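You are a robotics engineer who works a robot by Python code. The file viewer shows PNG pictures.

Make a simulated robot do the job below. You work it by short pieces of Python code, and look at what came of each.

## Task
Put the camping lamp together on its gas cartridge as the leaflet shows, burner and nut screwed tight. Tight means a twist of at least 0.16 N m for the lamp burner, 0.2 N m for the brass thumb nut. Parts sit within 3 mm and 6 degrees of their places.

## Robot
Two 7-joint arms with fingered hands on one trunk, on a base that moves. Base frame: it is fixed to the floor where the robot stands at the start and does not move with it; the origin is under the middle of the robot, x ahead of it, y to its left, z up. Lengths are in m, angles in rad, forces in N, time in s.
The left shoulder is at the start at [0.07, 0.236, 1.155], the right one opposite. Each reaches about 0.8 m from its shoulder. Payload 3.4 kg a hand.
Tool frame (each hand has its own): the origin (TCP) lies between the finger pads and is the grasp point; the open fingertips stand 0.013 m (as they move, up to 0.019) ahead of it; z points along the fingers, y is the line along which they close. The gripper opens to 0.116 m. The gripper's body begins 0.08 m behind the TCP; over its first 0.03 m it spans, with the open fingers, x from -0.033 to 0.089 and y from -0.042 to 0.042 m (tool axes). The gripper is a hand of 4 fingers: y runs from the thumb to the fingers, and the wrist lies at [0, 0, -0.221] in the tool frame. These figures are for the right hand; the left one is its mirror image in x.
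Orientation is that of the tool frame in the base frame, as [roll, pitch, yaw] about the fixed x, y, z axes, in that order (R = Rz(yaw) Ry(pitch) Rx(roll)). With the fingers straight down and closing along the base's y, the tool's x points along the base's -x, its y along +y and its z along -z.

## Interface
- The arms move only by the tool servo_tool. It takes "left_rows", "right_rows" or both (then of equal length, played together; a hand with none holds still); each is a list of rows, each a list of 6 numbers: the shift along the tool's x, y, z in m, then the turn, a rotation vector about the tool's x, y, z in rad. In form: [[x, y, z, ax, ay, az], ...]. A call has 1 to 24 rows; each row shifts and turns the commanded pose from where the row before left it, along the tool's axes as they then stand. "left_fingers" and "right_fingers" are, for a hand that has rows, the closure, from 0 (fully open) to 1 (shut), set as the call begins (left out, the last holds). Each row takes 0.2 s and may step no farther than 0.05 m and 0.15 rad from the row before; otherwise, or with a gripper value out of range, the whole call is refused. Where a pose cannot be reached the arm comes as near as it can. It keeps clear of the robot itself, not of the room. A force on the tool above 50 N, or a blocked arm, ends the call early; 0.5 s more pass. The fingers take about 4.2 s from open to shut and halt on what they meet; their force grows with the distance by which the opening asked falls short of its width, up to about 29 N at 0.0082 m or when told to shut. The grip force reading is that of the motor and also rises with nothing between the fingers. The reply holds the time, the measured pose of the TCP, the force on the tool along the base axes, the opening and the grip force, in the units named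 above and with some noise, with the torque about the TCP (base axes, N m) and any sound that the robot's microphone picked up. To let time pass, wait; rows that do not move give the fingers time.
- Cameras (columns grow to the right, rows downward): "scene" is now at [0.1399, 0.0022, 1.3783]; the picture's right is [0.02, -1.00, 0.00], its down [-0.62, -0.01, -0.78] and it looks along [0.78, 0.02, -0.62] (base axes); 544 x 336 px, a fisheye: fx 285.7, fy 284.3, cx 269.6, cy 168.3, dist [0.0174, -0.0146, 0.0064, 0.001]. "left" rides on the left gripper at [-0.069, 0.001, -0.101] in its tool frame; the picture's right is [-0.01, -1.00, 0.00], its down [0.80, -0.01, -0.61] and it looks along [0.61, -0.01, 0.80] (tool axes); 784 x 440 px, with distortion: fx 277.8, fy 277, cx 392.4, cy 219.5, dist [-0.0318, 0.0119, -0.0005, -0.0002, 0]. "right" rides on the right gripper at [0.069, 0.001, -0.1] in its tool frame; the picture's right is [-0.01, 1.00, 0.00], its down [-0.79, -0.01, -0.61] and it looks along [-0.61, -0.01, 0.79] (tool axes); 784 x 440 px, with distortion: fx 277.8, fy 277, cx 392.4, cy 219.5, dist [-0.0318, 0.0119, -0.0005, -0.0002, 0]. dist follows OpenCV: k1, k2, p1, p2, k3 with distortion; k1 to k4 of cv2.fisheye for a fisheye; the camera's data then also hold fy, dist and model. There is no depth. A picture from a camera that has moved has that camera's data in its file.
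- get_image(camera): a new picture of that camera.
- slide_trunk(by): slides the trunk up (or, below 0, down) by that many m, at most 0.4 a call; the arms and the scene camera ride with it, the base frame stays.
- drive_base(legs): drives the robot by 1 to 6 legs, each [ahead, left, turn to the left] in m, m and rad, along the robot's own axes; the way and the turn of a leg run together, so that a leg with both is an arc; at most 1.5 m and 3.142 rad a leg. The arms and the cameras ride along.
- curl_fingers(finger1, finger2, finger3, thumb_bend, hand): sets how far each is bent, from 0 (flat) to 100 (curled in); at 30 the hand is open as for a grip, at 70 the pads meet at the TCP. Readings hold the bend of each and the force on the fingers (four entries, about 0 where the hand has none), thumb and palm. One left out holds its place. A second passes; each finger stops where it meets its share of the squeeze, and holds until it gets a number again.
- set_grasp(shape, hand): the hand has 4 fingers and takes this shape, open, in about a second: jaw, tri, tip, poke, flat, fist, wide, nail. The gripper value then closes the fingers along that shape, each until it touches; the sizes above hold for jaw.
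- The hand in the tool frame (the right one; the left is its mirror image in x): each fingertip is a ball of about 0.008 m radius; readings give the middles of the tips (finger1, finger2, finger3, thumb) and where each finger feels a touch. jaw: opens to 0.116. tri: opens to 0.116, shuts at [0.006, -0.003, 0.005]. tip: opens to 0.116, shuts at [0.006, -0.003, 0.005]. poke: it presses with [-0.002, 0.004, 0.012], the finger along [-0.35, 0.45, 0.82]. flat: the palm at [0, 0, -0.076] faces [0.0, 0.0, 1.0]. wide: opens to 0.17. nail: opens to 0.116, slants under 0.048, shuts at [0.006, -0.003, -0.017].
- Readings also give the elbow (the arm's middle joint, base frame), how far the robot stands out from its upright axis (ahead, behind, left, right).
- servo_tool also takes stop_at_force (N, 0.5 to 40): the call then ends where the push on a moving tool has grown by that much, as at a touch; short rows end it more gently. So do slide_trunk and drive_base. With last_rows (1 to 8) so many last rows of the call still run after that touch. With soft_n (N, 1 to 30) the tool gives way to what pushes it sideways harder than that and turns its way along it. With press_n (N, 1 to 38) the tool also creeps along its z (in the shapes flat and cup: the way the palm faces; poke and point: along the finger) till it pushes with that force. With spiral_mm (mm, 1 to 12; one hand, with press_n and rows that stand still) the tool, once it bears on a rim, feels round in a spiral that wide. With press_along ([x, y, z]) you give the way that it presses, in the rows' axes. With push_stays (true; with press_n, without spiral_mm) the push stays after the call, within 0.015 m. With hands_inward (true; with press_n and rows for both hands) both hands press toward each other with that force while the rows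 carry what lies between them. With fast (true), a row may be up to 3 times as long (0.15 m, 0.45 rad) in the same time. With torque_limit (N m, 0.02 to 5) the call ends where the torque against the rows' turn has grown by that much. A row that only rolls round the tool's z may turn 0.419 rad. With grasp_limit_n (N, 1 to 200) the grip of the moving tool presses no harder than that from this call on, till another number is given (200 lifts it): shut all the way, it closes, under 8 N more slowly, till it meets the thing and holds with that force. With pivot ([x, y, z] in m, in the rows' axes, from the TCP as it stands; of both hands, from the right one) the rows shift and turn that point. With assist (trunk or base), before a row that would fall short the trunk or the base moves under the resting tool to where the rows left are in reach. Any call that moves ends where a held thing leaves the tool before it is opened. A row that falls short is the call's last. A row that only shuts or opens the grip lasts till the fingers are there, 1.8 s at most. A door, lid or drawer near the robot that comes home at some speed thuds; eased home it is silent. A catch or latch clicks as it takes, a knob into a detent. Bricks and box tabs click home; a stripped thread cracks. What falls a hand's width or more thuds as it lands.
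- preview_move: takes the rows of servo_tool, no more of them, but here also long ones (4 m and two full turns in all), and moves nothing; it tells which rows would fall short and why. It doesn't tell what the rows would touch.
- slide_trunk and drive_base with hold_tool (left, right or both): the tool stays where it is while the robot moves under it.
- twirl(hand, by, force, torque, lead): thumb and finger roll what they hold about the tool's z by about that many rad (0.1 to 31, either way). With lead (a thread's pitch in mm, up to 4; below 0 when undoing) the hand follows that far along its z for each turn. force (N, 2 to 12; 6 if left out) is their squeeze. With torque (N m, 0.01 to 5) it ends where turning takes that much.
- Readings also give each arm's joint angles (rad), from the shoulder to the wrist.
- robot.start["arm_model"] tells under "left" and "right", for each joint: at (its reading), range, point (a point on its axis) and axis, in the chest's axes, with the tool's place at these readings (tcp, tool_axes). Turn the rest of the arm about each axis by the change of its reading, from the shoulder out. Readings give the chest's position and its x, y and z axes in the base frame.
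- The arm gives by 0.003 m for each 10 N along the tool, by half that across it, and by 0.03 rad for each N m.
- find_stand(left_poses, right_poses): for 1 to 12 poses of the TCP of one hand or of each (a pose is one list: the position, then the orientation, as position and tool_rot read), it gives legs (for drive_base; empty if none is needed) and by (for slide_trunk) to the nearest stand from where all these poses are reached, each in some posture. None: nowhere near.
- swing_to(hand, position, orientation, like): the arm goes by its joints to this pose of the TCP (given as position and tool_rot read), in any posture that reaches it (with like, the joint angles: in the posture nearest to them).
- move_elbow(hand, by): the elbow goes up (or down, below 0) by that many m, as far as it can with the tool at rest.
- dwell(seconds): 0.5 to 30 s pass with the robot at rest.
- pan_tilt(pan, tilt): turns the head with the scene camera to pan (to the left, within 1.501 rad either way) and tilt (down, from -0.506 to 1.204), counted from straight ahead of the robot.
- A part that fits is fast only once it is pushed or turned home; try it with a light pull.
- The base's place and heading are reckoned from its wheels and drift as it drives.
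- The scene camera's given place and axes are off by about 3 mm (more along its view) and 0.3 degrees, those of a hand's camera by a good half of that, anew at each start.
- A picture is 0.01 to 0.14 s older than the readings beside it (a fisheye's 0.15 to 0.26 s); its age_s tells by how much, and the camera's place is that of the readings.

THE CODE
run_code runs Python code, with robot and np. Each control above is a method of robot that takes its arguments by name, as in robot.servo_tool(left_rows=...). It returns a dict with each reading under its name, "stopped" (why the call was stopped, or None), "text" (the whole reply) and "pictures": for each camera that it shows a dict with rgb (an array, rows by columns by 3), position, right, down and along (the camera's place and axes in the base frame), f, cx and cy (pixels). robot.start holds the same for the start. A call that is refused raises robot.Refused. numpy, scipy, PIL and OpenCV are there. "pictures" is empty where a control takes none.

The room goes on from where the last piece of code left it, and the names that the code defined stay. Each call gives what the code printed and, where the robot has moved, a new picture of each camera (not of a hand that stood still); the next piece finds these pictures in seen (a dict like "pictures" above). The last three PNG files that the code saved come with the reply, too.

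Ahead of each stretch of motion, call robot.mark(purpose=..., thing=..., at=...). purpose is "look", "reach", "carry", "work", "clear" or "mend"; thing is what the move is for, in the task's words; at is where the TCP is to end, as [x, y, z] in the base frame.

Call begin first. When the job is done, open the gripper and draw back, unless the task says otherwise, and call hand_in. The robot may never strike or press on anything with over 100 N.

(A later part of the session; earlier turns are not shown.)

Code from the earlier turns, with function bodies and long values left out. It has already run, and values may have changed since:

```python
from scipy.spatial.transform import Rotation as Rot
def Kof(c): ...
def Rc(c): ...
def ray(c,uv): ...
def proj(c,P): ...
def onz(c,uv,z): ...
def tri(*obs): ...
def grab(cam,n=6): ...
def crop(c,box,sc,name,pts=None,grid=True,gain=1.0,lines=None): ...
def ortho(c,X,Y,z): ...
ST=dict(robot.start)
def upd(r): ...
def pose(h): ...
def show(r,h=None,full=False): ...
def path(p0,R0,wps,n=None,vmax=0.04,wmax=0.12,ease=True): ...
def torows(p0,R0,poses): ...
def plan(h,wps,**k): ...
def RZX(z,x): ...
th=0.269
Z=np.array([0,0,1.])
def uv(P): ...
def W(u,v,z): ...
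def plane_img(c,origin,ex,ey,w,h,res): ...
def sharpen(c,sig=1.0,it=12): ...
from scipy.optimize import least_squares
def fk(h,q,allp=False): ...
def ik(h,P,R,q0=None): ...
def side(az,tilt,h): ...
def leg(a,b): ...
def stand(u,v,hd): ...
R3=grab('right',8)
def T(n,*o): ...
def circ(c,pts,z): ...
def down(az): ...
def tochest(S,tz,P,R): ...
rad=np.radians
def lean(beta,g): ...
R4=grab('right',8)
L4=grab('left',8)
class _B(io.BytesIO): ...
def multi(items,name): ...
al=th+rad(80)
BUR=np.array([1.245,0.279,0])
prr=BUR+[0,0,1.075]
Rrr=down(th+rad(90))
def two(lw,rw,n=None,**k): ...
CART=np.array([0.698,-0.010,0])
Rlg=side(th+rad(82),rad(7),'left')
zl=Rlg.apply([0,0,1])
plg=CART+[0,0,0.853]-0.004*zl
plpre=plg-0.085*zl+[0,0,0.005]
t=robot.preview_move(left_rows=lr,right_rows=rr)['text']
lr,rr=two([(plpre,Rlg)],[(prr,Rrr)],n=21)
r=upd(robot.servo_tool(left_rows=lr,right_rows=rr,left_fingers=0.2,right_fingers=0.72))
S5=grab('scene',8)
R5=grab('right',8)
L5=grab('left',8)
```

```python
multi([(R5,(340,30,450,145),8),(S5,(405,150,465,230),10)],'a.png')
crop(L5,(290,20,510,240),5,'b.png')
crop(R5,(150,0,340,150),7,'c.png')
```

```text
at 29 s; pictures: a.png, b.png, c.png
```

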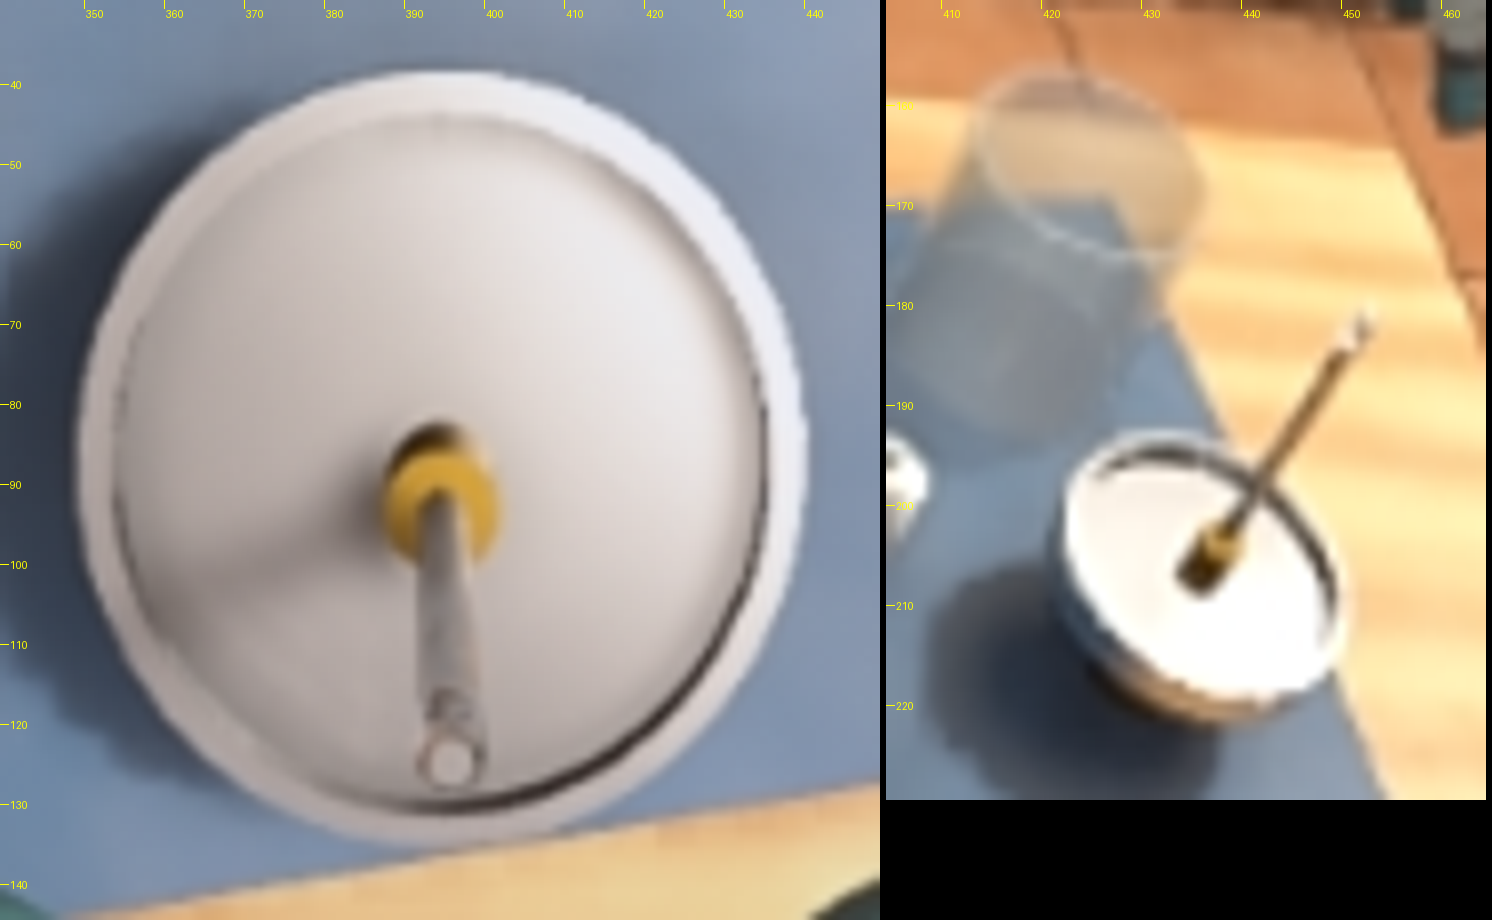

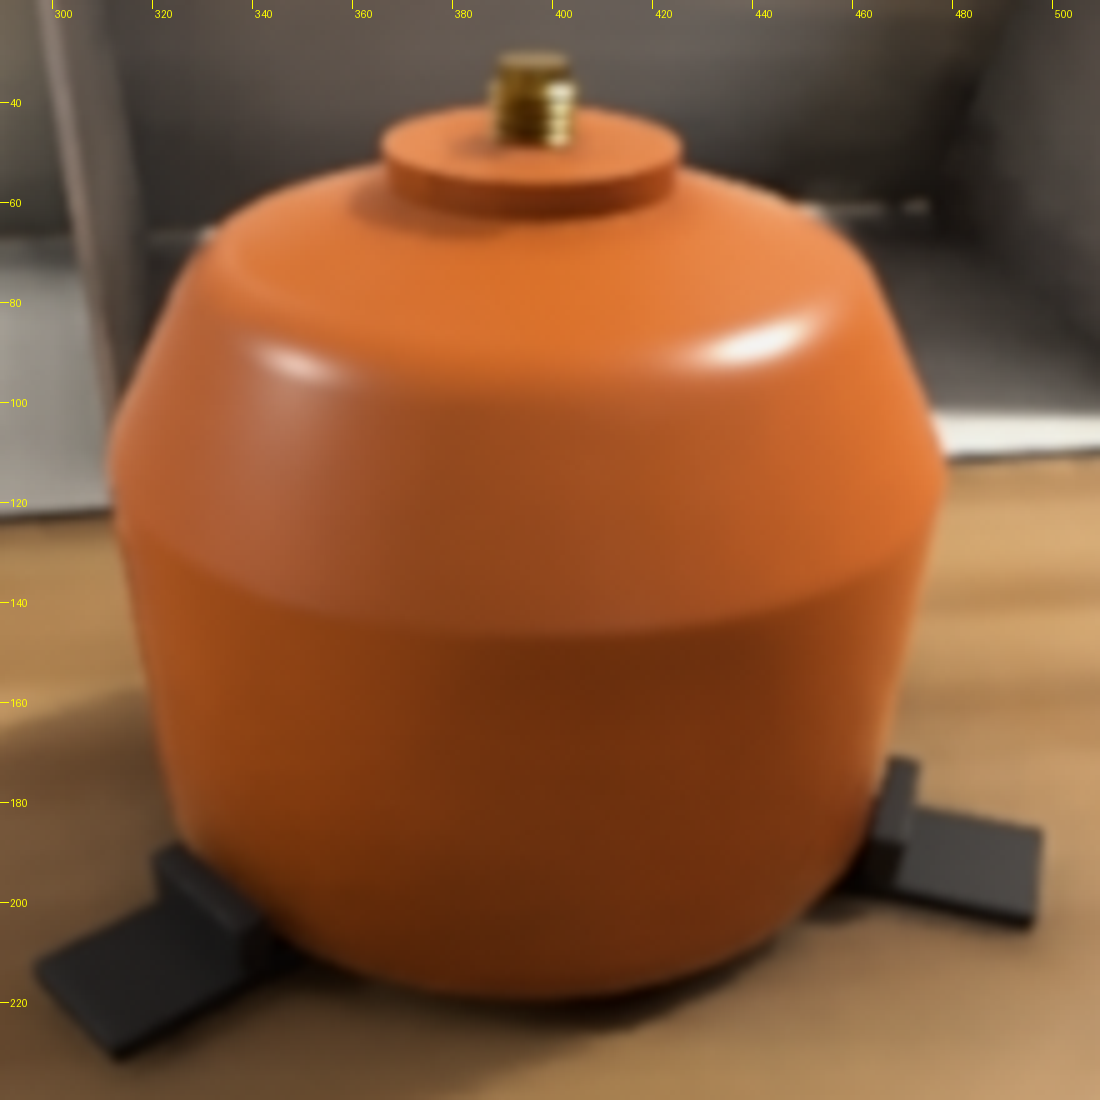

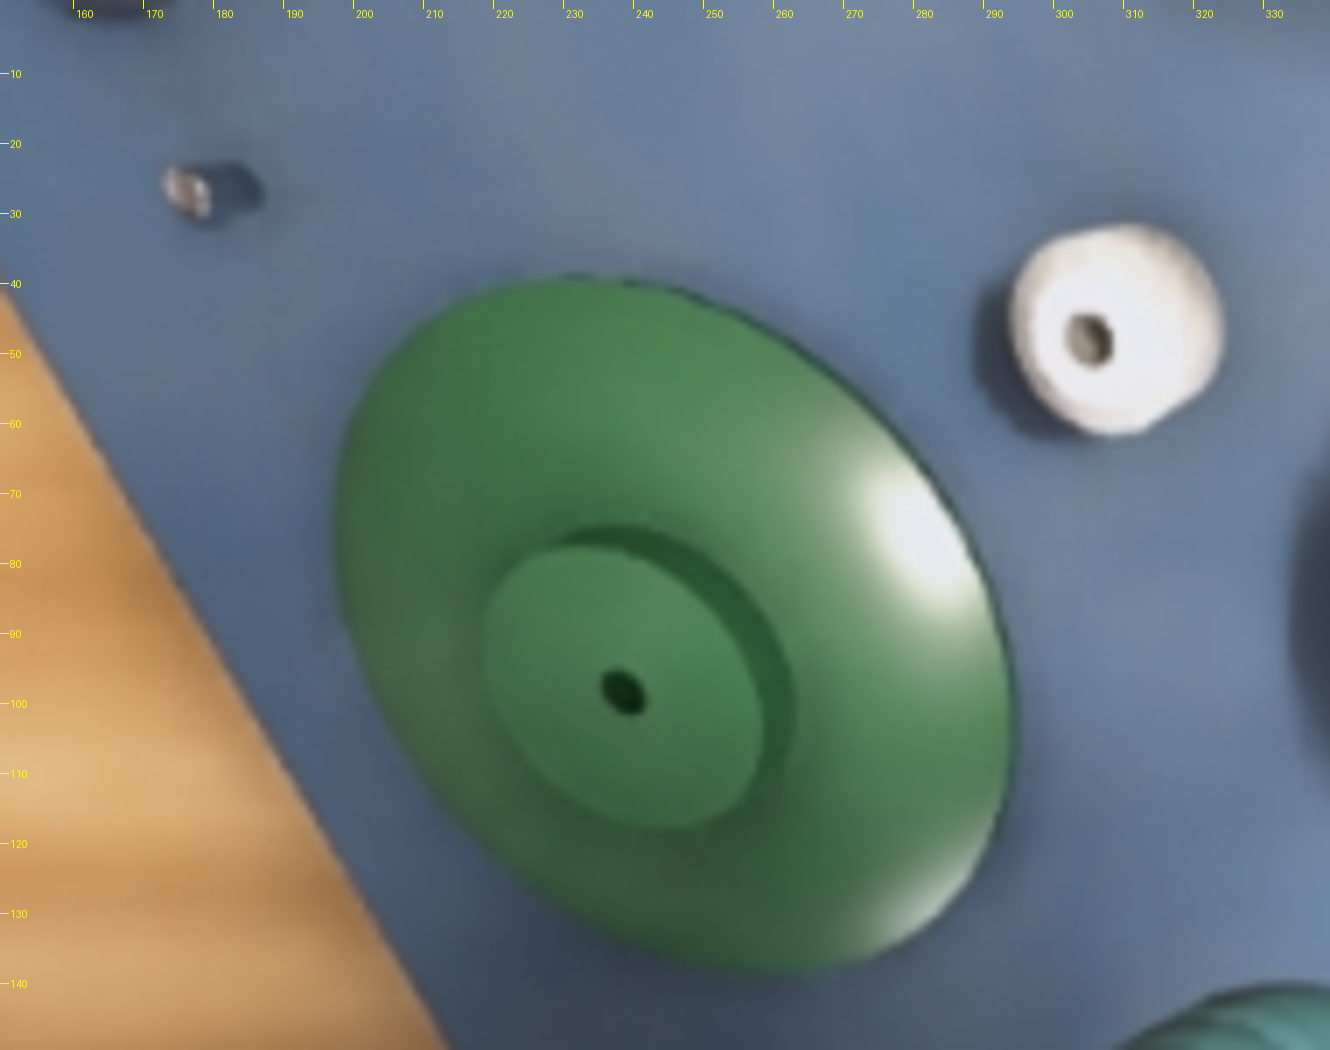

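```python
HOOD=T('hood',(R5,(238.5,98.4)),(R4,(135.3,31.8)))
MANT=T('mantle',(R5,(305.2,48)),(R4,(29.7,24.8)))
T('screw',(R5,(176.2,26.7)),(R4,(179,103.7)))
T('matNL',(R5,(224,165.5)),(L4,(521,49)),(L5,(746,128)))
T('stand',(R5,(119,105)),(R4,(293,98)))
T('tube',(R5,(394.6,93.5)),(S5,(438.2,203.7)))
T('tubeR',(R5,(394.6,93.5)),(R3,(5,166.5)))
T('mantleR3',(R5,(305.2,48)),(R3,(128.6,200.8)))
T('mantleS',(R5,(305.2,48)),(S5,(405,195.4)))
T('rodtop',(R5,(396,124.8)),(S5,(452.3,181.5)))
T('tubebot',(R5,(394.3,89.5)),(S5,(435.6,207.3)))
dishpts=[(349,88),(363,53),(395,38),(425,51),(440.5,86),(428,121),(395,135.7),(362,122)]
for z in (0.88,0.885): print('dish',circ(R5,dishpts,z),circ(R5,[(353.5,88),(395,43.5),(435.5,86),(395,131.5)],z))
for z in (0.88,0.885,0.89): print('dishS',circ(S5,[(422.3,201),(425,194.5),(431,192.5),(441,196),(448,202.5),(451,211),(443,219.4),(432,216.5),(425,209.5)],z))
def axz(c,px,xy):
    d=ray(c,px); o=c['position']; t=((np.array(xy[:2])-o[:2])@d[:2])/(d[:2]@d[:2]); P=o+t*d; return P
Vt=T('valve',(L5,(396,31.5)),(R4,(521.2,157.7)),(L4,(367.3,96.8)))
print('boss',axz(L5,(395.9,48.3),Vt))
for z in (0.905,0.908): print(circ(L5,[(365.7,48.5),(375,54),(396,56.3),(418,54),(426,49),(415,42.5),(380,41.8)],z))
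for z in (0.871,0.875): print(circ(L5,[(313,122),(335,137),(365,144.5),(395,146.8),(430,144),(460,135),(477,122)],z))
print(circ(L5,[(327,188),(350,209),(375,217),(398,219.3),(420,216.5),(440,208.5),(458,194)],0.821))
```

```text
hood [1.0859 0.229  0.8545] [0.7732 0.2765 0.8545] [0.0008, 0.0008]
mantle [1.1562 0.2977 0.8655] [0.8593 0.324  0.8655] [0.0008, 0.0008]
screw [1.0246 0.2803 0.8428] [0.7277 0.3422 0.8428] [0.001, 0.001]
matNL [1.0458 0.1209 0.824 ] [0.7058 0.1829 0.824 ] [0.0012, 0.0032, 0.0024]
stand [0.9264 0.172  0.822 ] [0.6043 0.2639 0.822 ] [0.0003, 0.0003]
tube [1.2468 0.2864 0.8923] [0.9435 0.289  0.8923] [0.0013, 0.0013]
tubeR [1.2494 0.2845 0.8898] [0.9456 0.2865 0.8898] [0.0015, 0.0015]
mantleR3 [1.1568 0.2974 0.8653] [0.8597 0.3236 0.8653] [0.0015, 0.0015]
mantleS [1.1544 0.2998 0.8697] [0.858  0.3266 0.8697] [0.0024, 0.0024]
rodtop [1.2467 0.2861 0.9822] [0.9434 0.2888 0.9822] [0.0018, 0.0018]
tubebot [1.2465 0.2865 0.8758] [0.9433 0.2892 0.8758] [0.0014, 0.0014]
dish (array([1.2486, 0.2848, 0.88  ]), 0.0454, 0.0003) (array([1.2482, 0.2853, 0.88  ]), 0.0408, 0.0001)
dish (array([1.2483, 0.2858, 0.885 ]), 0.0446, 0.0003) (array([1.2479, 0.2863, 0.885 ]), 0.0401, 0.0001)
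dishS (array([1.2464, 0.29  , 0.88  ]), 0.0454, 0.0011)
dishS (array([1.2442, 0.2851, 0.885 ]), 0.045, 0.0011)
dishS (array([1.2419, 0.2802, 0.89  ]), 0.0446, 0.0011)
valve [ 0.699  -0.0103  0.916 ] [0.3366 0.1486 0.916 ] [0.0016, 0.0017, 0.0009]
boss [ 0.7007 -0.0101  0.9075]
(array([0.6992, 0.0024, 0.905 ]), 0.0187, 0.0003)
(array([ 0.7008, -0.0112,  0.908 ]), 0.0173, 0.0003)
(array([0.6988, 0.0009, 0.871 ]), 0.0576, 0.0001)
(array([ 0.7  , -0.009,  0.875]), 0.0546, 0.0001)
(array([ 0.7002, -0.0074,  0.821 ]), 0.0535, 0.0003)
at 29 s; pictures: none, as the robot has not moved
```

```python
def sphere_outline(c,P,r,n=40):
    d=P-c['position']; D=np.linalg.norm(d); d/=D; a=np.cross(d,[0.3,0.2,1]); a/=np.linalg.norm(a); b=np.cross(d,a)
    t=np.linspace(0,2*np.pi,n,endpoint=False); rr=r*D/np.sqrt(D*D-r*r)
    return proj(c,P+rr*(np.outer(np.cos(t),a)+np.outer(np.sin(t),b)))
def ring(P,r,n=60,R=None):
    t=np.linspace(0,2*np.pi,n,endpoint=False); d=r*np.c_[np.cos(t),np.sin(t),0*t]
    return np.array(P)+(d if R is None else R.apply(d))
p,R=pose('right'); g=0.0331/2+0.008
print(R.inv().apply(R5['position']-p),R.inv().apply(Rc(R5).T))
pts=np.vstack([sphere_outline(R5,p+R.apply([sx*0.019,sy*g,0.005]),0.008) for sx in(1,-1) for sy in (1,-1)])
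crop(R5,(290,125,500,265),7,'a.png',pts=pts)
# rim height
c0=circ(R3,[(0,122),(30,136),(55,156),(70,183),(52,197.5),(25,194),(0,182)],0.883)
pts=np.vstack([proj(R3,ring(c0[0]+[0,0,dz],c0[1],120)) for dz in (0,-0.012)]+[proj(R3,ring([c0[0][0],c0[0][1],0.823],0.017))])
crop(R3,(0,100,110,205),9,'b.png',pts=pts,gain=1.4)
G=rad(22); DC=np.array([-0.003,0,0.005])
def dishpose(C,b,g=None): R=lean(th+rad(b),G if g is None else g); return (np.array(C)-R.apply(DC),R)
BUR=np.array([1.248,0.2857,0])
ps=[dishpose(BUR+[0,0,0.95],140),dishpose(BUR+[0,0,0.877],140),dishpose(BUR+[0,0,1.0],140),dishpose(CART+[0,0,1.0],235),dishpose(CART+[0,0,0.965],235)]+[dishpose(CART+[0,0,0.965],b) for b in range(215,-86,-20)]
print(robot.preview_move(right_rows=torows(p,R,ps))['text'])
q=ST['right_joint angles']
for P,R in ps:
    q,e=ik('right',*tochest(ST['robot x, y, heading'],1.229,P,R),q); print(q.round(2),round(e,4))
```

```text
[ 0.0673 -0.0003 -0.1004] [[-0.0069  1.     -0.0002]
 [-0.7947 -0.0056 -0.607 ]
 [-0.607  -0.004   0.7947]]
every row is in reach
right fingertips at the last pose, as now bent (base frame): [[0.681, -0.042, 0.958], [0.668, -0.009, 0.972], [0.713, 0.008, 0.972], [0.726, -0.025, 0.958]]
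[ 0.95  1.56 -1.17  1.4  -1.72  1.71 -2.03] 0.0
[ 0.85  1.46 -1.23  1.3  -1.72  1.53 -2.03] 0.0
[ 0.84  1.59 -0.92  1.43 -1.72  1.84 -2.05] 0.0
[ 1.38  0.01 -1.38  1.23 -2.1   1.94 -2.42] 0.0
[ 1.33  0.01 -1.42  1.21 -2.13  1.88 -2.42] 0.0
[ 1.35 -0.08 -1.41  0.99 -2.07  1.92 -2.18] 0.0
[ 1.37 -0.18 -1.4   0.75 -2.    1.93 -1.96] 0.0
[ 1.4  -0.27 -1.36  0.48 -1.95  1.92 -1.77] 0.0
[ 1.43 -0.37 -1.29  0.2  -1.93  1.89 -1.59] 0.0013
[ 1.42 -0.32 -1.21  0.2  -1.89  1.88 -1.28] 0.0004
[ 1.45 -0.34 -1.18  0.04 -1.82  1.83 -1.04] 0.0054
[ 1.45 -0.3  -1.21  0.04 -1.69  1.8  -0.74] 0.0176
[ 1.45 -0.27 -1.33  0.04 -1.5   1.76 -0.44] 0.0342
[ 1.45 -0.25 -1.57  0.04 -1.22  1.7  -0.14] 0.0535
[ 1.46 -0.25 -1.92  0.04 -0.87  1.64  0.18] 0.0738
[ 1.48 -0.28 -2.3   0.04 -0.54  1.59  0.54] 0.093
[ 1.49 -0.33 -2.56  0.04 -0.39  1.55  0.94] 0.1082
[ 1.48 -0.39 -1.66  0.04 -1.44  1.54  1.42] 0.1162
[ 1.57  0.43 -1.75  1.77 -1.96  1.24  2.77] 0.0
[ 1.25  0.33 -1.4   1.7  -2.24  1.62  2.99] 0.0
[ 0.88  0.06 -0.96  1.58 -2.76  1.97  2.99] 0.0
at 29 s; pictures: scene, a.png, b.png
```

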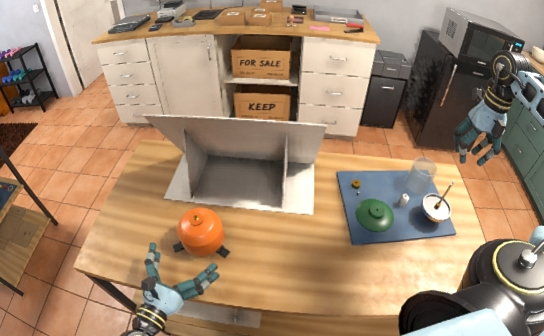

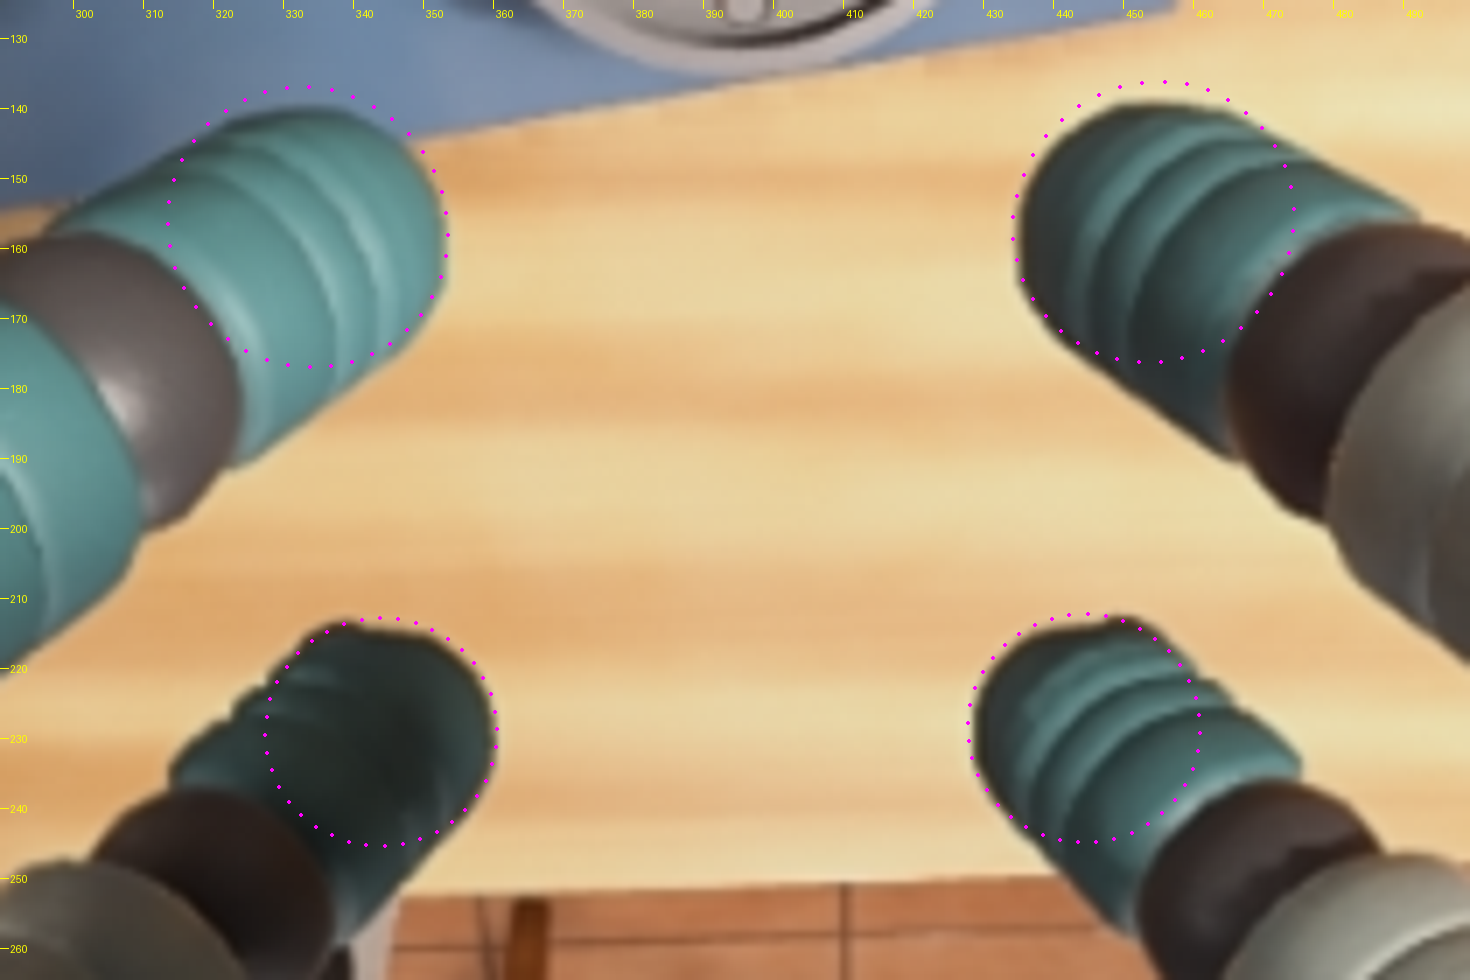

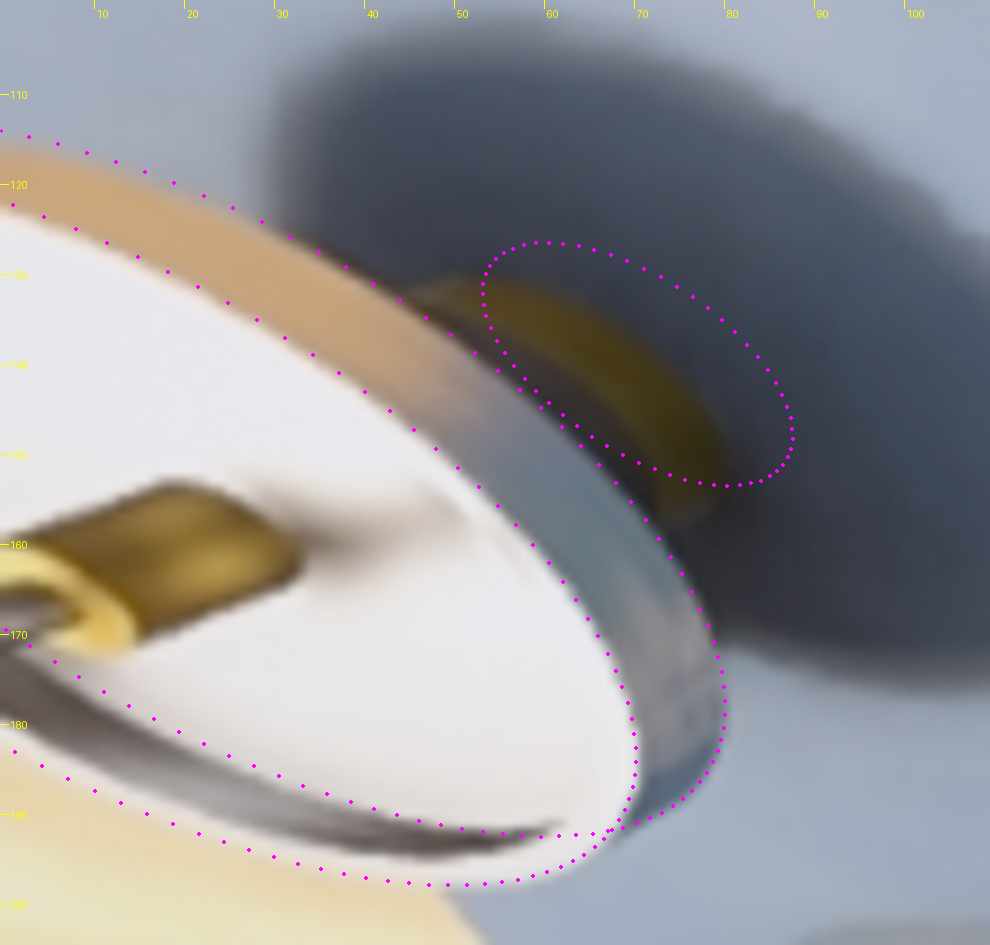

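```python
bp=[(46,131),(53,130),(62,132),(72,139),(78,147),(80.5,154),(77,158)]
print(c0)
for z in (0.825,0.83,0.835,0.84): print(circ(R3,bp,z))
for i in range(4):
    c=robot.get_image(camera='right')['pictures']['right']; print(c['position'],c['along'],c['right'])
s=robot.start
for h in('left','right'):
    c=s['pictures'][h]; R=Rot.from_euler('xyz',s[h+'_tool_rot']); print(R.inv().apply(c['position']-s[h+'_position']),R.inv().apply(Rc(c).T).round(4).tolist())
T('matNL',(R5,(224,165.5)),(R3,(265,110.5)))
T('stand',(R5,(119,105)),(R3,(345.5,191)))
T('matNR',(R5,(458,126)),(S5,(455,234)))
crop(L5,(560,0,784,140),7,'a.png')
crop(S5,(330,150,470,250),10,'b.png',pts=np.vstack([proj(S5,ring([1.245,0.287,0.883],0.045)),proj(S5,ring([1.245,0.287,0.823],0.019))]))
```

```text
(array([1.2479, 0.279 , 0.883 ]), 0.0454, 0.0006)
(array([1.2557, 0.2888, 0.825 ]), 0.0183, 0.0005)
(array([1.2513, 0.2839, 0.83  ]), 0.018, 0.0005)
(array([1.2469, 0.2789, 0.835 ]), 0.0177, 0.0005)
(array([1.2425, 0.274 , 0.84  ]), 0.0174, 0.0005)
[1.2294 0.3468 1.1764] [ 0.1562 -0.5841 -0.7965] [0.9663 0.2573 0.0008]
[1.2294 0.3468 1.1764] [ 0.1562 -0.5841 -0.7965] [0.9663 0.2573 0.0008]
[1.2294 0.3468 1.1764] [ 0.1562 -0.5841 -0.7965] [0.9663 0.2573 0.0008]
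[1.2294 0.3468 1.1764] [ 0.1562 -0.5841 -0.7965] [0.9663 0.2573 0.0008]
[-0.0688 -0.0009 -0.0979] [[-0.007, -1.0, 0.0003], [0.7945, -0.0057, -0.6072], [0.6072, -0.004, 0.7945]]
[ 0.07    0.0002 -0.0997] [[-0.0081, 1.0, 0.0017], [-0.7936, -0.0054, -0.6084], [-0.6084, -0.0063, 0.7936]]
matNL [1.0486 0.1209 0.8267] [0.7085 0.1821 0.8267] [0.0012, 0.0012]
stand [0.9262 0.1727 0.8227] [0.6043 0.2646 0.8227] [0.0004, 0.0004]
matNR [1.3368 0.2564 0.8279] [1.0223 0.2362 0.8279] [0.0026, 0.0026]
at 29 s; pictures: a.png, b.png
```

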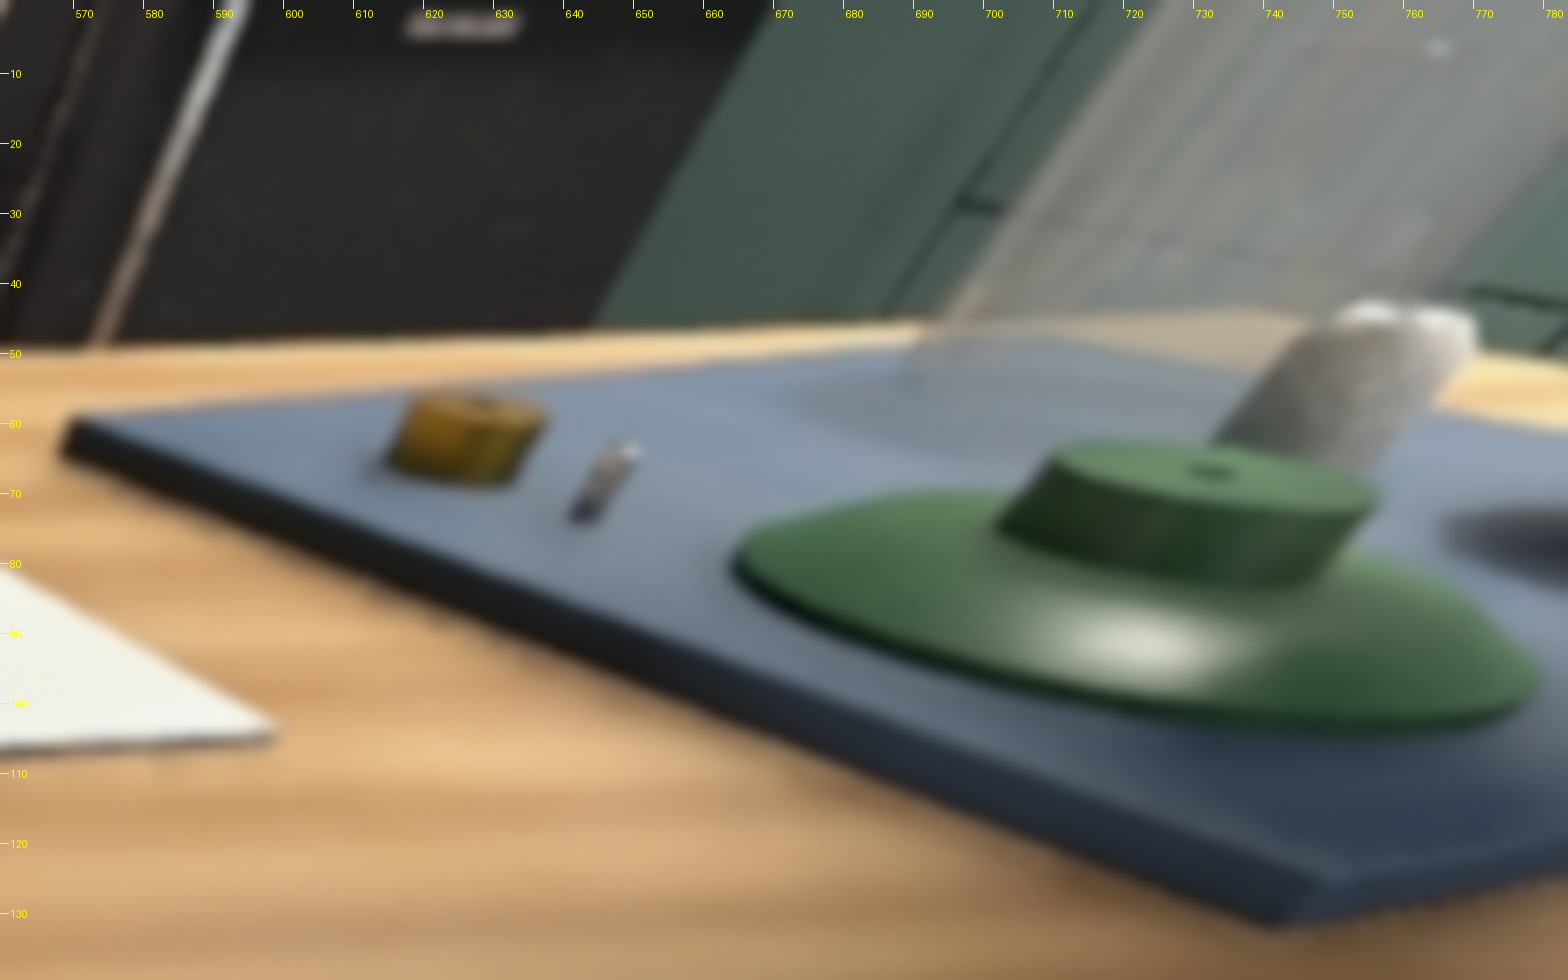

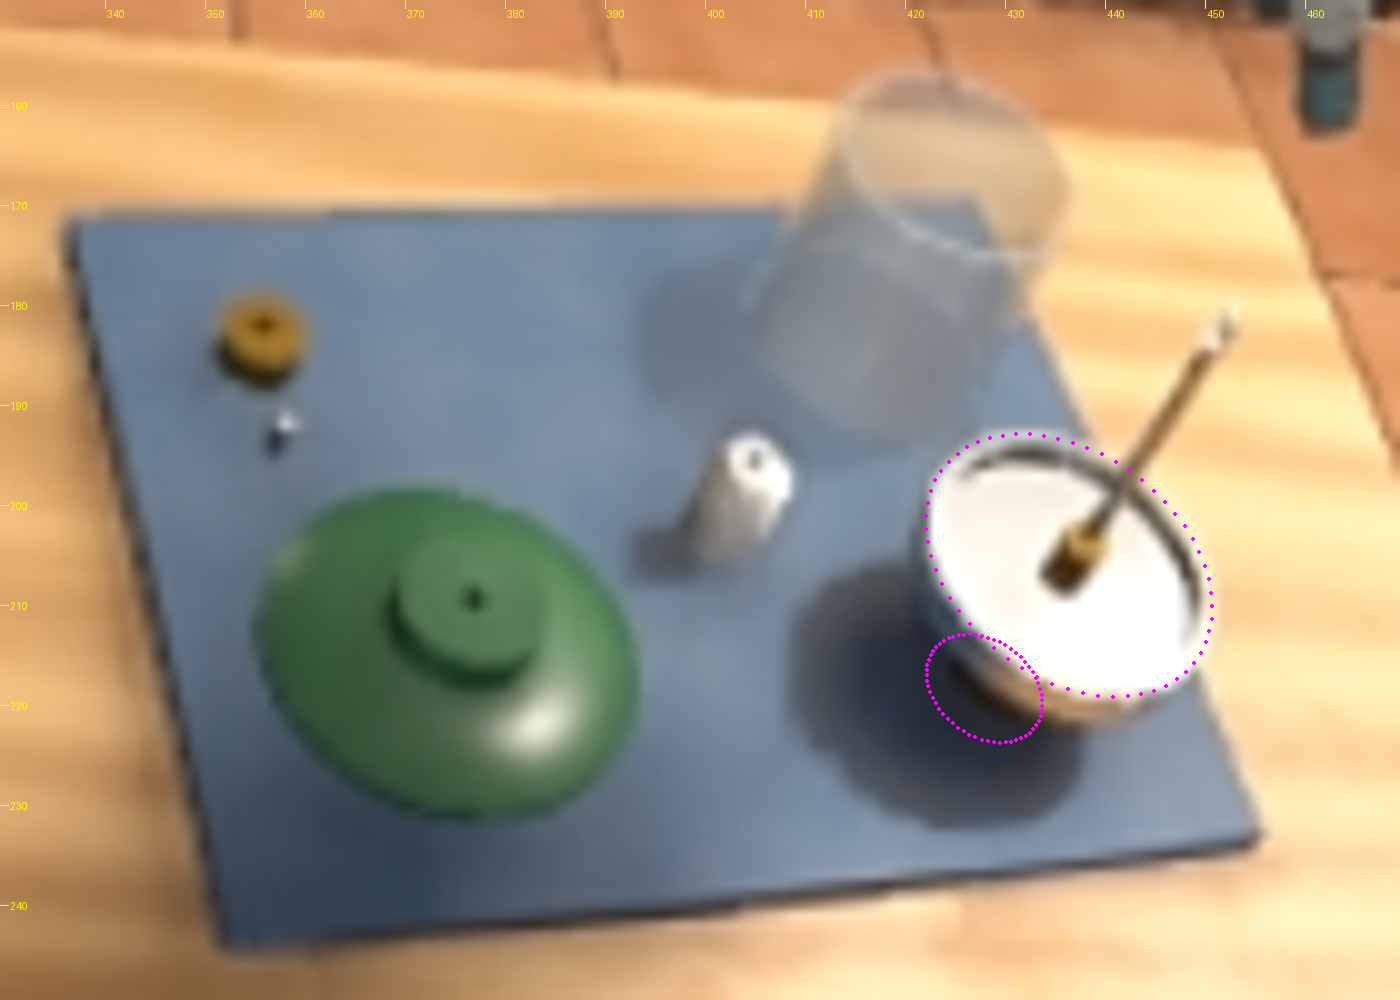

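```python
CAL={'left':[],'right':[]}
NOM={'left':np.array([-0.069,0.001,-0.101]),'right':np.array([0.069,0.001,-0.100])}
def addcal(h,c,r):
    R=Rot.from_euler('xyz',r[h+'_tool_rot']); CAL[h].append((R.inv().apply(c['position']-r[h+'_position']),R.inv()*Rot.from_matrix(Rc(c))))
for h in CAL: addcal(h,robot.start['pictures'][h],robot.start)
addcal('right',R5,ST); addcal('left',L5,ST)
def camtool(h):
    m=np.mean([a for a,b in CAL[h]],0)
    return np.clip(m,NOM[h]-0.0004,NOM[h]+0.0004),Rot.concatenate([b for a,b in CAL[h]]).mean()
def cpose(h,c):
    o,Q=camtool(h); R=Rot.from_matrix(Rc(c))*Q.inv(); return c['position']-R.apply(o),R
def pose(h): return cpose(h,robot.get_image(camera=h)['pictures'][h])
def servo(**k):
    r=upd(robot.servo_tool(**k))
    for h in CAL: addcal(h,robot.get_image(camera=h)['pictures'][h],r)
    return r
CART=np.array([0.700,-0.0095,0]); plg=CART+[0,0,0.8555]-0.004*zl
robot.mark(purpose="reach",thing="lamp burner and gas cartridge",at=dishpose(BUR+[0,0,0.874],140)[0].tolist())
upd(robot.set_grasp(shape='jaw',hand='right'))
lr,rr=two([(plg,Rlg)],[dishpose(BUR+[0,0,0.97],135,rad(21)),dishpose(BUR+[0,0,0.915],140)],n=14)
t=robot.preview_move(left_rows=lr,right_rows=rr)['text']; print(t); assert t.startswith('every')
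r=servo(left_rows=lr,right_rows=rr,right_fingers=0.08); show(r)
print(pose('left')[0]-plg,pose('right')[0]-dishpose(BUR+[0,0,0.915],140)[0])
R6=grab('right',4);L6=grab('left',4)
crop(R6,(270,40,520,400),3,'a.png')
```

```text
every row is in reach
left fingertips at the last pose, as now bent (base frame): [[0.624, -0.022, 0.877], [0.624, -0.025, 0.839], [0.775, -0.006, 0.839], [0.775, -0.001, 0.876]]
right fingertips at the last pose, as now bent (base frame): [[1.255, 0.352, 0.906], [1.287, 0.337, 0.92], [1.233, 0.219, 0.921], [1.201, 0.234, 0.906]]
t 34.2 stopped None
  left {'position': [0.6986, -0.0121, 0.8569], 'tool_rot': [3.122, 1.452, -1.462], 'contact_force': [0.2, 0.4, -0.6], 'wrist_torque': [-0.01, 0.01, 0.0], 'finger_gap': 0.1358, 'grip_force': 0.1, 'finger forces': [0.1, 0.0, 0.1, 0.1, 0.0, 0.0], 'joint angles': [0.534, 0.553, -1.396, 1.543, -1.456, -0.464, -2.484]}
  right {'position': [1.2421, 0.2852, 0.9187], 'tool_rot': [-3.138, 0.387, 2.714], 'contact_force': [-0.8, -0.3, -0.4], 'wrist_torque': [-0.04, -0.02, 0.0], 'finger_gap': 0.1066, 'grip_force': 0.1, 'finger forces': [0.0, 0.0, 0.0, 0.0, 0.1, 0.0], 'joint angles': [0.918, 1.536, -1.222, 1.388, -1.707, 1.618, -2.016]}
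[-0.0018  0.0007  0.0001] [-0.0022 -0.0029  0.0008]
at 34 s; pictures: scene, right, left, a.png
```

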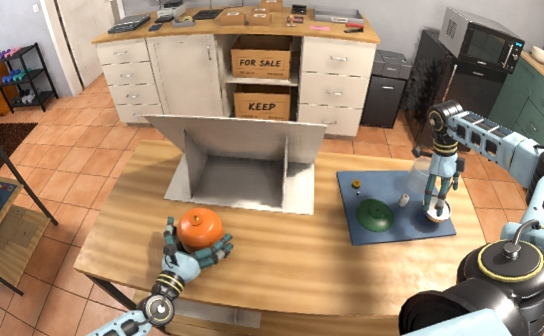

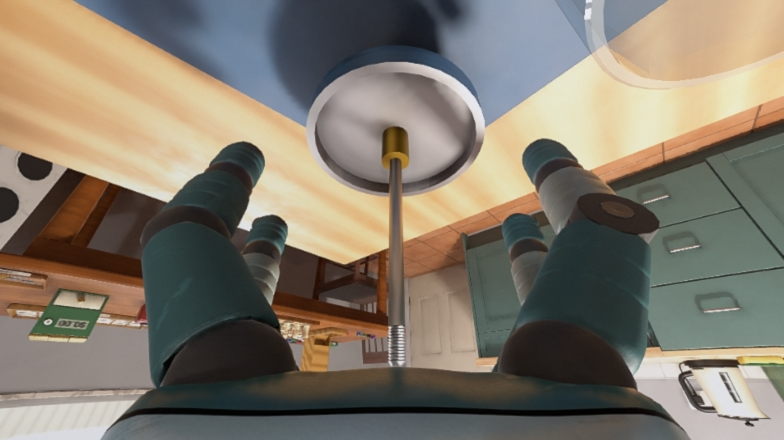

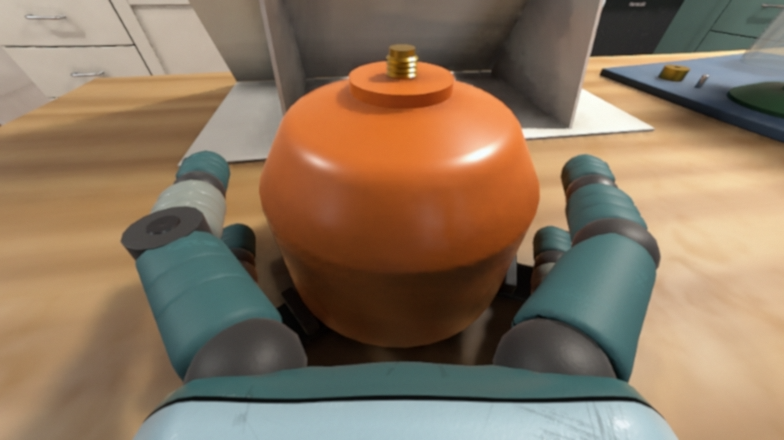

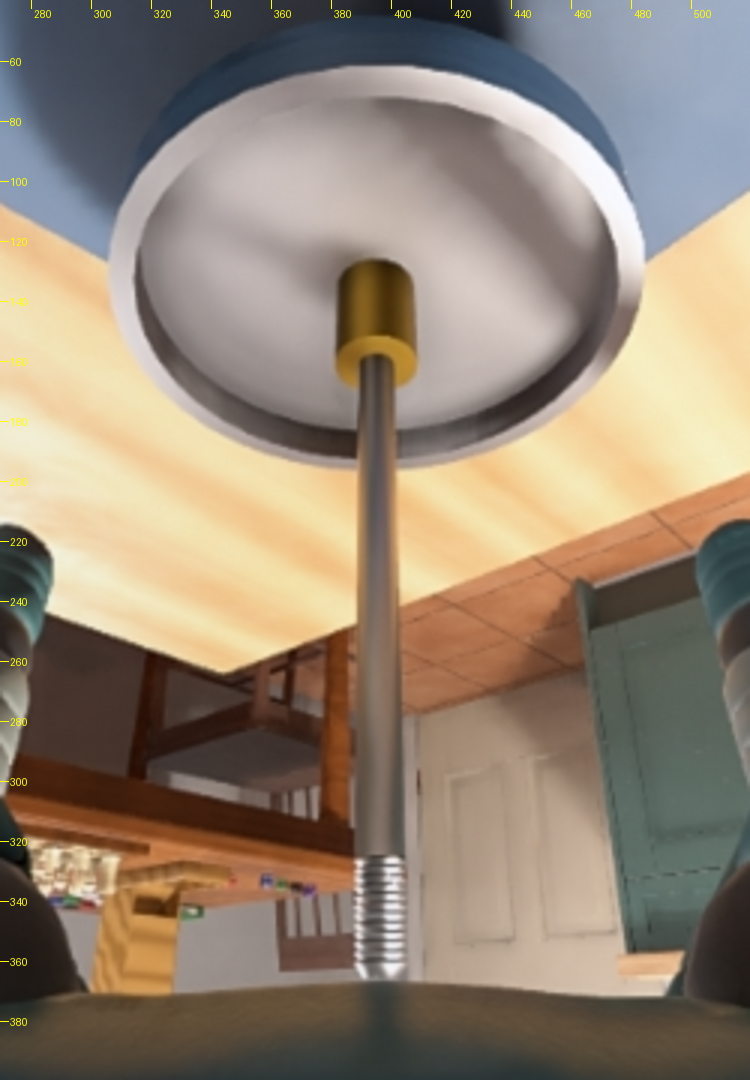

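```python
from scipy.ndimage import map_coordinates, gaussian_filter1d
def edges(c,P,r,w=3,n=90,R=None,az=None,minc=4):
    Q=ring(P,r,n,R); q=proj(c,Q); tg=np.roll(q,-1,0)-np.roll(q,1,0); nr=np.c_[tg[:,1],-tg[:,0]]; nr/=np.linalg.norm(nr,axis=1)[:,None]
    s=np.arange(-w-1,w+1.01,0.1); out=[]; img=c['rgb'].astype(float); Hh,Ww=img.shape[:2]
    cd=c['position'][:2]-np.array(P[:2]); ca=np.arctan2(cd[1],cd[0])
    for i in range(n):
        if az is not None:
            a=abs((np.degrees(2*np.pi*i/n-ca)+180)%360-180)
            if not az[0]<=a<=az[1]: continue
        if not(2<q[i,0]<Ww-3 and 2<q[i,1]<Hh-3): continue
        xy=q[i]+s[:,None]*nr[i]
        pr=np.stack([map_coordinates(img[...,k],[xy[:,1],xy[:,0]],order=1,mode='nearest') for k in range(3)],1)
        g=np.linalg.norm(gaussian_filter1d(pr,6,axis=0,order=1),axis=1)*10
        j=10+np.argmax(g[10:-10])
        if g[j]>minc and 10<j<len(s)-11: out.append(xy[j])
    return np.array(out)
def ringres(c,pts,P,r,R=None):
    nz=Z if R is None else R.apply(Z); d=np.atleast_2d(ray(c,pts)); o=c['position']; X=o+d*(((P-o)@nz)/(d@nz))[:,None]
    e=X-P; rr=np.linalg.norm(e,axis=1); e/=rr[:,None]; q=proj(c,P+r*e); tg=proj(c,P+r*e+1e-4*np.cross(nz,e))-q; tg/=np.linalg.norm(tg,axis=1)[:,None]
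    dd=np.array(pts)-q; return dd[:,0]*tg[:,1]-dd[:,1]*tg[:,0]
def fitring(cs,P,r,free='xyz',w=3,az=None,it=3,minc=4):
    x=np.r_[P,r,0,0]; idx=['xyzrab'.index(k) for k in free]
    for k in range(it):
        E=[edges(c,x[:3],x[3],w if k==0 else min(w,2),R=Rot.from_rotvec([x[4],x[5],0]),az=az,minc=minc) for c in cs]
        def f(y):
            z=x.copy(); z[idx]=y; return np.concatenate([ringres(c,e,z[:3],z[3],Rot.from_rotvec([z[4],z[5],0])) for c,e in zip(cs,E) if len(e)>1])
        s=least_squares(f,x[idx],loss='cauchy',f_scale=0.3,x_scale=0.001); x[idx]=s.x
    print('ring',x[:3],'r %.4f tilt'%x[3],np.degrees(x[4:]).round(2),'n',[len(e) for e in E],'med res %.2f'%np.median(np.abs(s.fun)))
    return x,E
d6=[(305.5,128),(330,82),(395,61),(460,82),(484.5,126),(460,174),(400,195.7),(330,175)]
for z in (0.876,0.88,0.884): print(circ(R6,d6,z),circ(R5,dishpts,z))
c=circ(R6,d6,0.88); x,E=fitring([R6],c[0],0.045,'xyz',4); x,E=fitring([R6],x[:3],0.045,'xyzab',2)
c=circ(R5,dishpts,0.882); fitring([R5],c[0],0.045,'xyz',2)
T('tube',(R5,(394.6,93.5)),(R6,(395,160.5)))
T('rodtop',(R5,(396,124.8)),(R6,(396,366)))
Vt=T('valve',(L5,(396,31.5)),(L6,(402,47)),(L4,(367.3,96.8)))
x,E=fitring([L6],[0.700,-0.009,0.875],0.0546,'xyz',5,az=(0,55))
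p,R=pose('left'); print(R.inv().apply(np.array([x[0],x[1],0.8555])-p))
crop(L6,(340,30,465,115),10,'a.png')
```

```text
(array([1.2491, 0.2828, 0.876 ]), 0.0467, 0.0001) (array([1.2489, 0.2839, 0.876 ]), 0.046, 0.0003)
(array([1.2455, 0.2844, 0.88  ]), 0.045, 0.0001) (array([1.2486, 0.2848, 0.88  ]), 0.0454, 0.0003)
(array([1.2419, 0.286 , 0.884 ]), 0.0433, 0.0001) (array([1.2483, 0.2856, 0.884 ]), 0.0448, 0.0003)
ring [1.2455 0.2844 0.8805] r 0.0450 tilt [0. 0.] n [89] med res 0.11
ring [1.2455 0.2845 0.8806] r 0.0450 tilt [-0.06  0.16] n [89] med res 0.10
ring [1.2484 0.2854 0.8812] r 0.0450 tilt [0. 0.] n [88] med res 0.10
tube [1.2482 0.2841 0.8875] [0.9443 0.2865 0.8875] [0.0008, 0.0008]
rodtop [1.2481 0.2843 0.9817] [0.9443 0.2867 0.9817] [0.0011, 0.0011]
valve [ 0.7001 -0.0105  0.9158] [0.3376 0.1481 0.9158] [0.0005, 0.001, 0.0014]
ring [ 0.7    -0.008   0.8763] r 0.0546 tilt [0. 0.] n [19] med res 0.48
[ 0.0001 -0.0019  0.0047]
at 34 s; pictures: a.png
```

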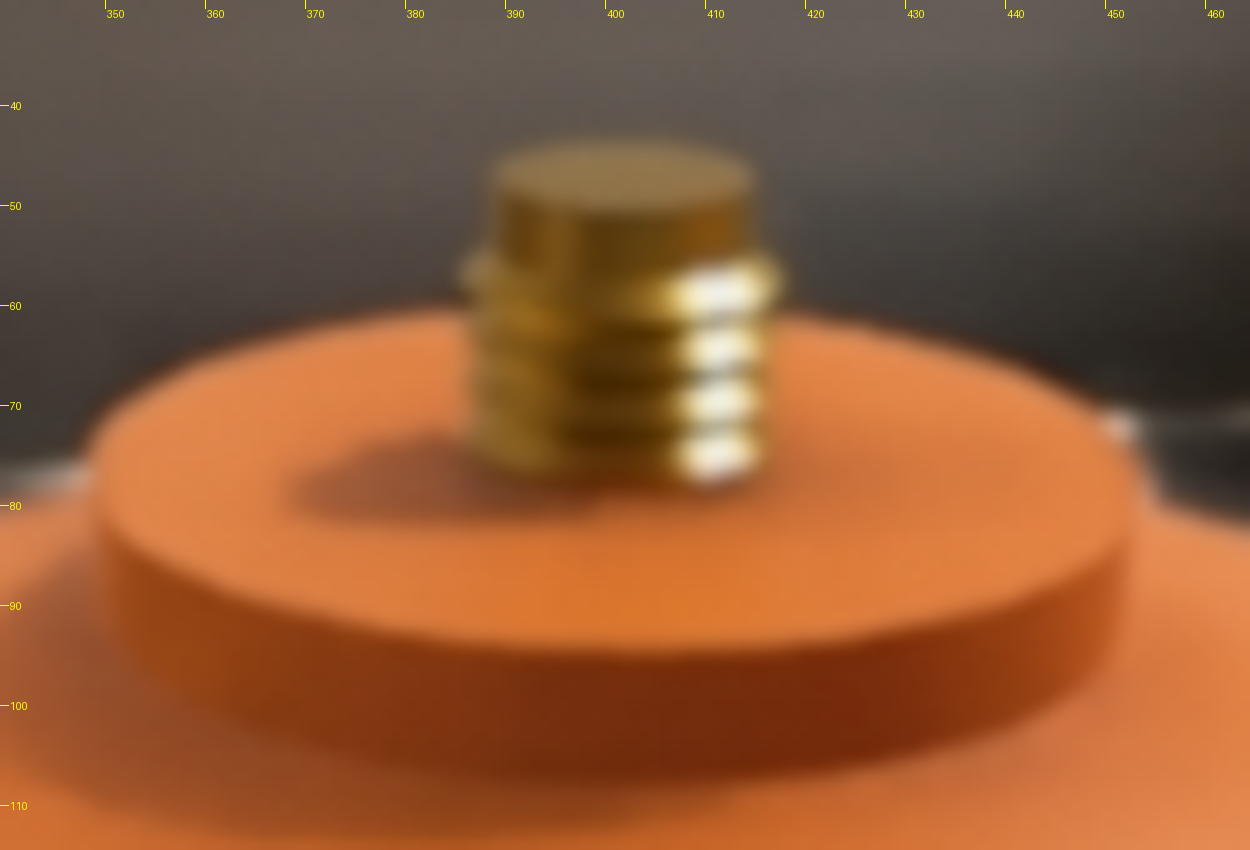

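```python
BUR=np.array([1.2468,0.2840,0]); DC=np.array([-0.0035,0,0.005])
gp=dishpose(BUR+[0,0,0.8725],140)
pL,RL=pose('left')
lr,rr=two([(pL+RL.apply([0,-0.0018,0]),RL)],[gp],n=6)
r=servo(left_rows=lr,right_rows=rr,left_fingers=0.3); show(r)
p,R=pose('right'); print(p-gp[0],np.degrees((R*gp[1].inv()).as_rotvec()))
R7=grab('right',3); x,E=fitring([R7],BUR+[0,0,0.8785],0.0456,'xyz',8)
print(R.inv().apply(x[:3]-[0,0,0.006]-p))
crop(R7,(220,60,570,300),4,'a.png',pts=E[0])
```

```text
t 36.0 stopped None
  left {'position': [0.7013, -0.0124, 0.8568], 'tool_rot': [3.12, 1.454, -1.467], 'contact_force': [0.1, 0.0, 0.4], 'wrist_torque': [-0.02, 0.04, 0.02], 'finger_gap': 0.1193, 'grip_force': 0.0, 'finger forces': [0.0, 0.0, 0.0, 0.0, 0.0, 0.0], 'joint angles': [0.531, 0.55, -1.396, 1.546, -1.449, -0.466, -2.496]}
  right {'position': [1.2435, 0.2888, 0.8753], 'tool_rot': [-3.141, 0.381, 2.713], 'contact_force': [-0.6, 0.5, 0.5], 'wrist_torque': [-0.02, -0.04, -0.01], 'finger_gap': 0.1066, 'grip_force': 0.0, 'finger forces': [0.0, 0.0, 0.0, 0.1, 0.1, 0.1], 'joint angles': [0.857, 1.466, -1.257, 1.304, -1.71, 1.508, -2.021]}
[ 0.0003  0.002  -0.    ] [0.1465 0.1764 0.0369]
ring [1.2528 0.2845 0.8768] r 0.0456 tilt [0. 0.] n [66] med res 0.37
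[-0.0084  0.001   0.0087]
at 36 s; pictures: scene, right, left, a.png
```

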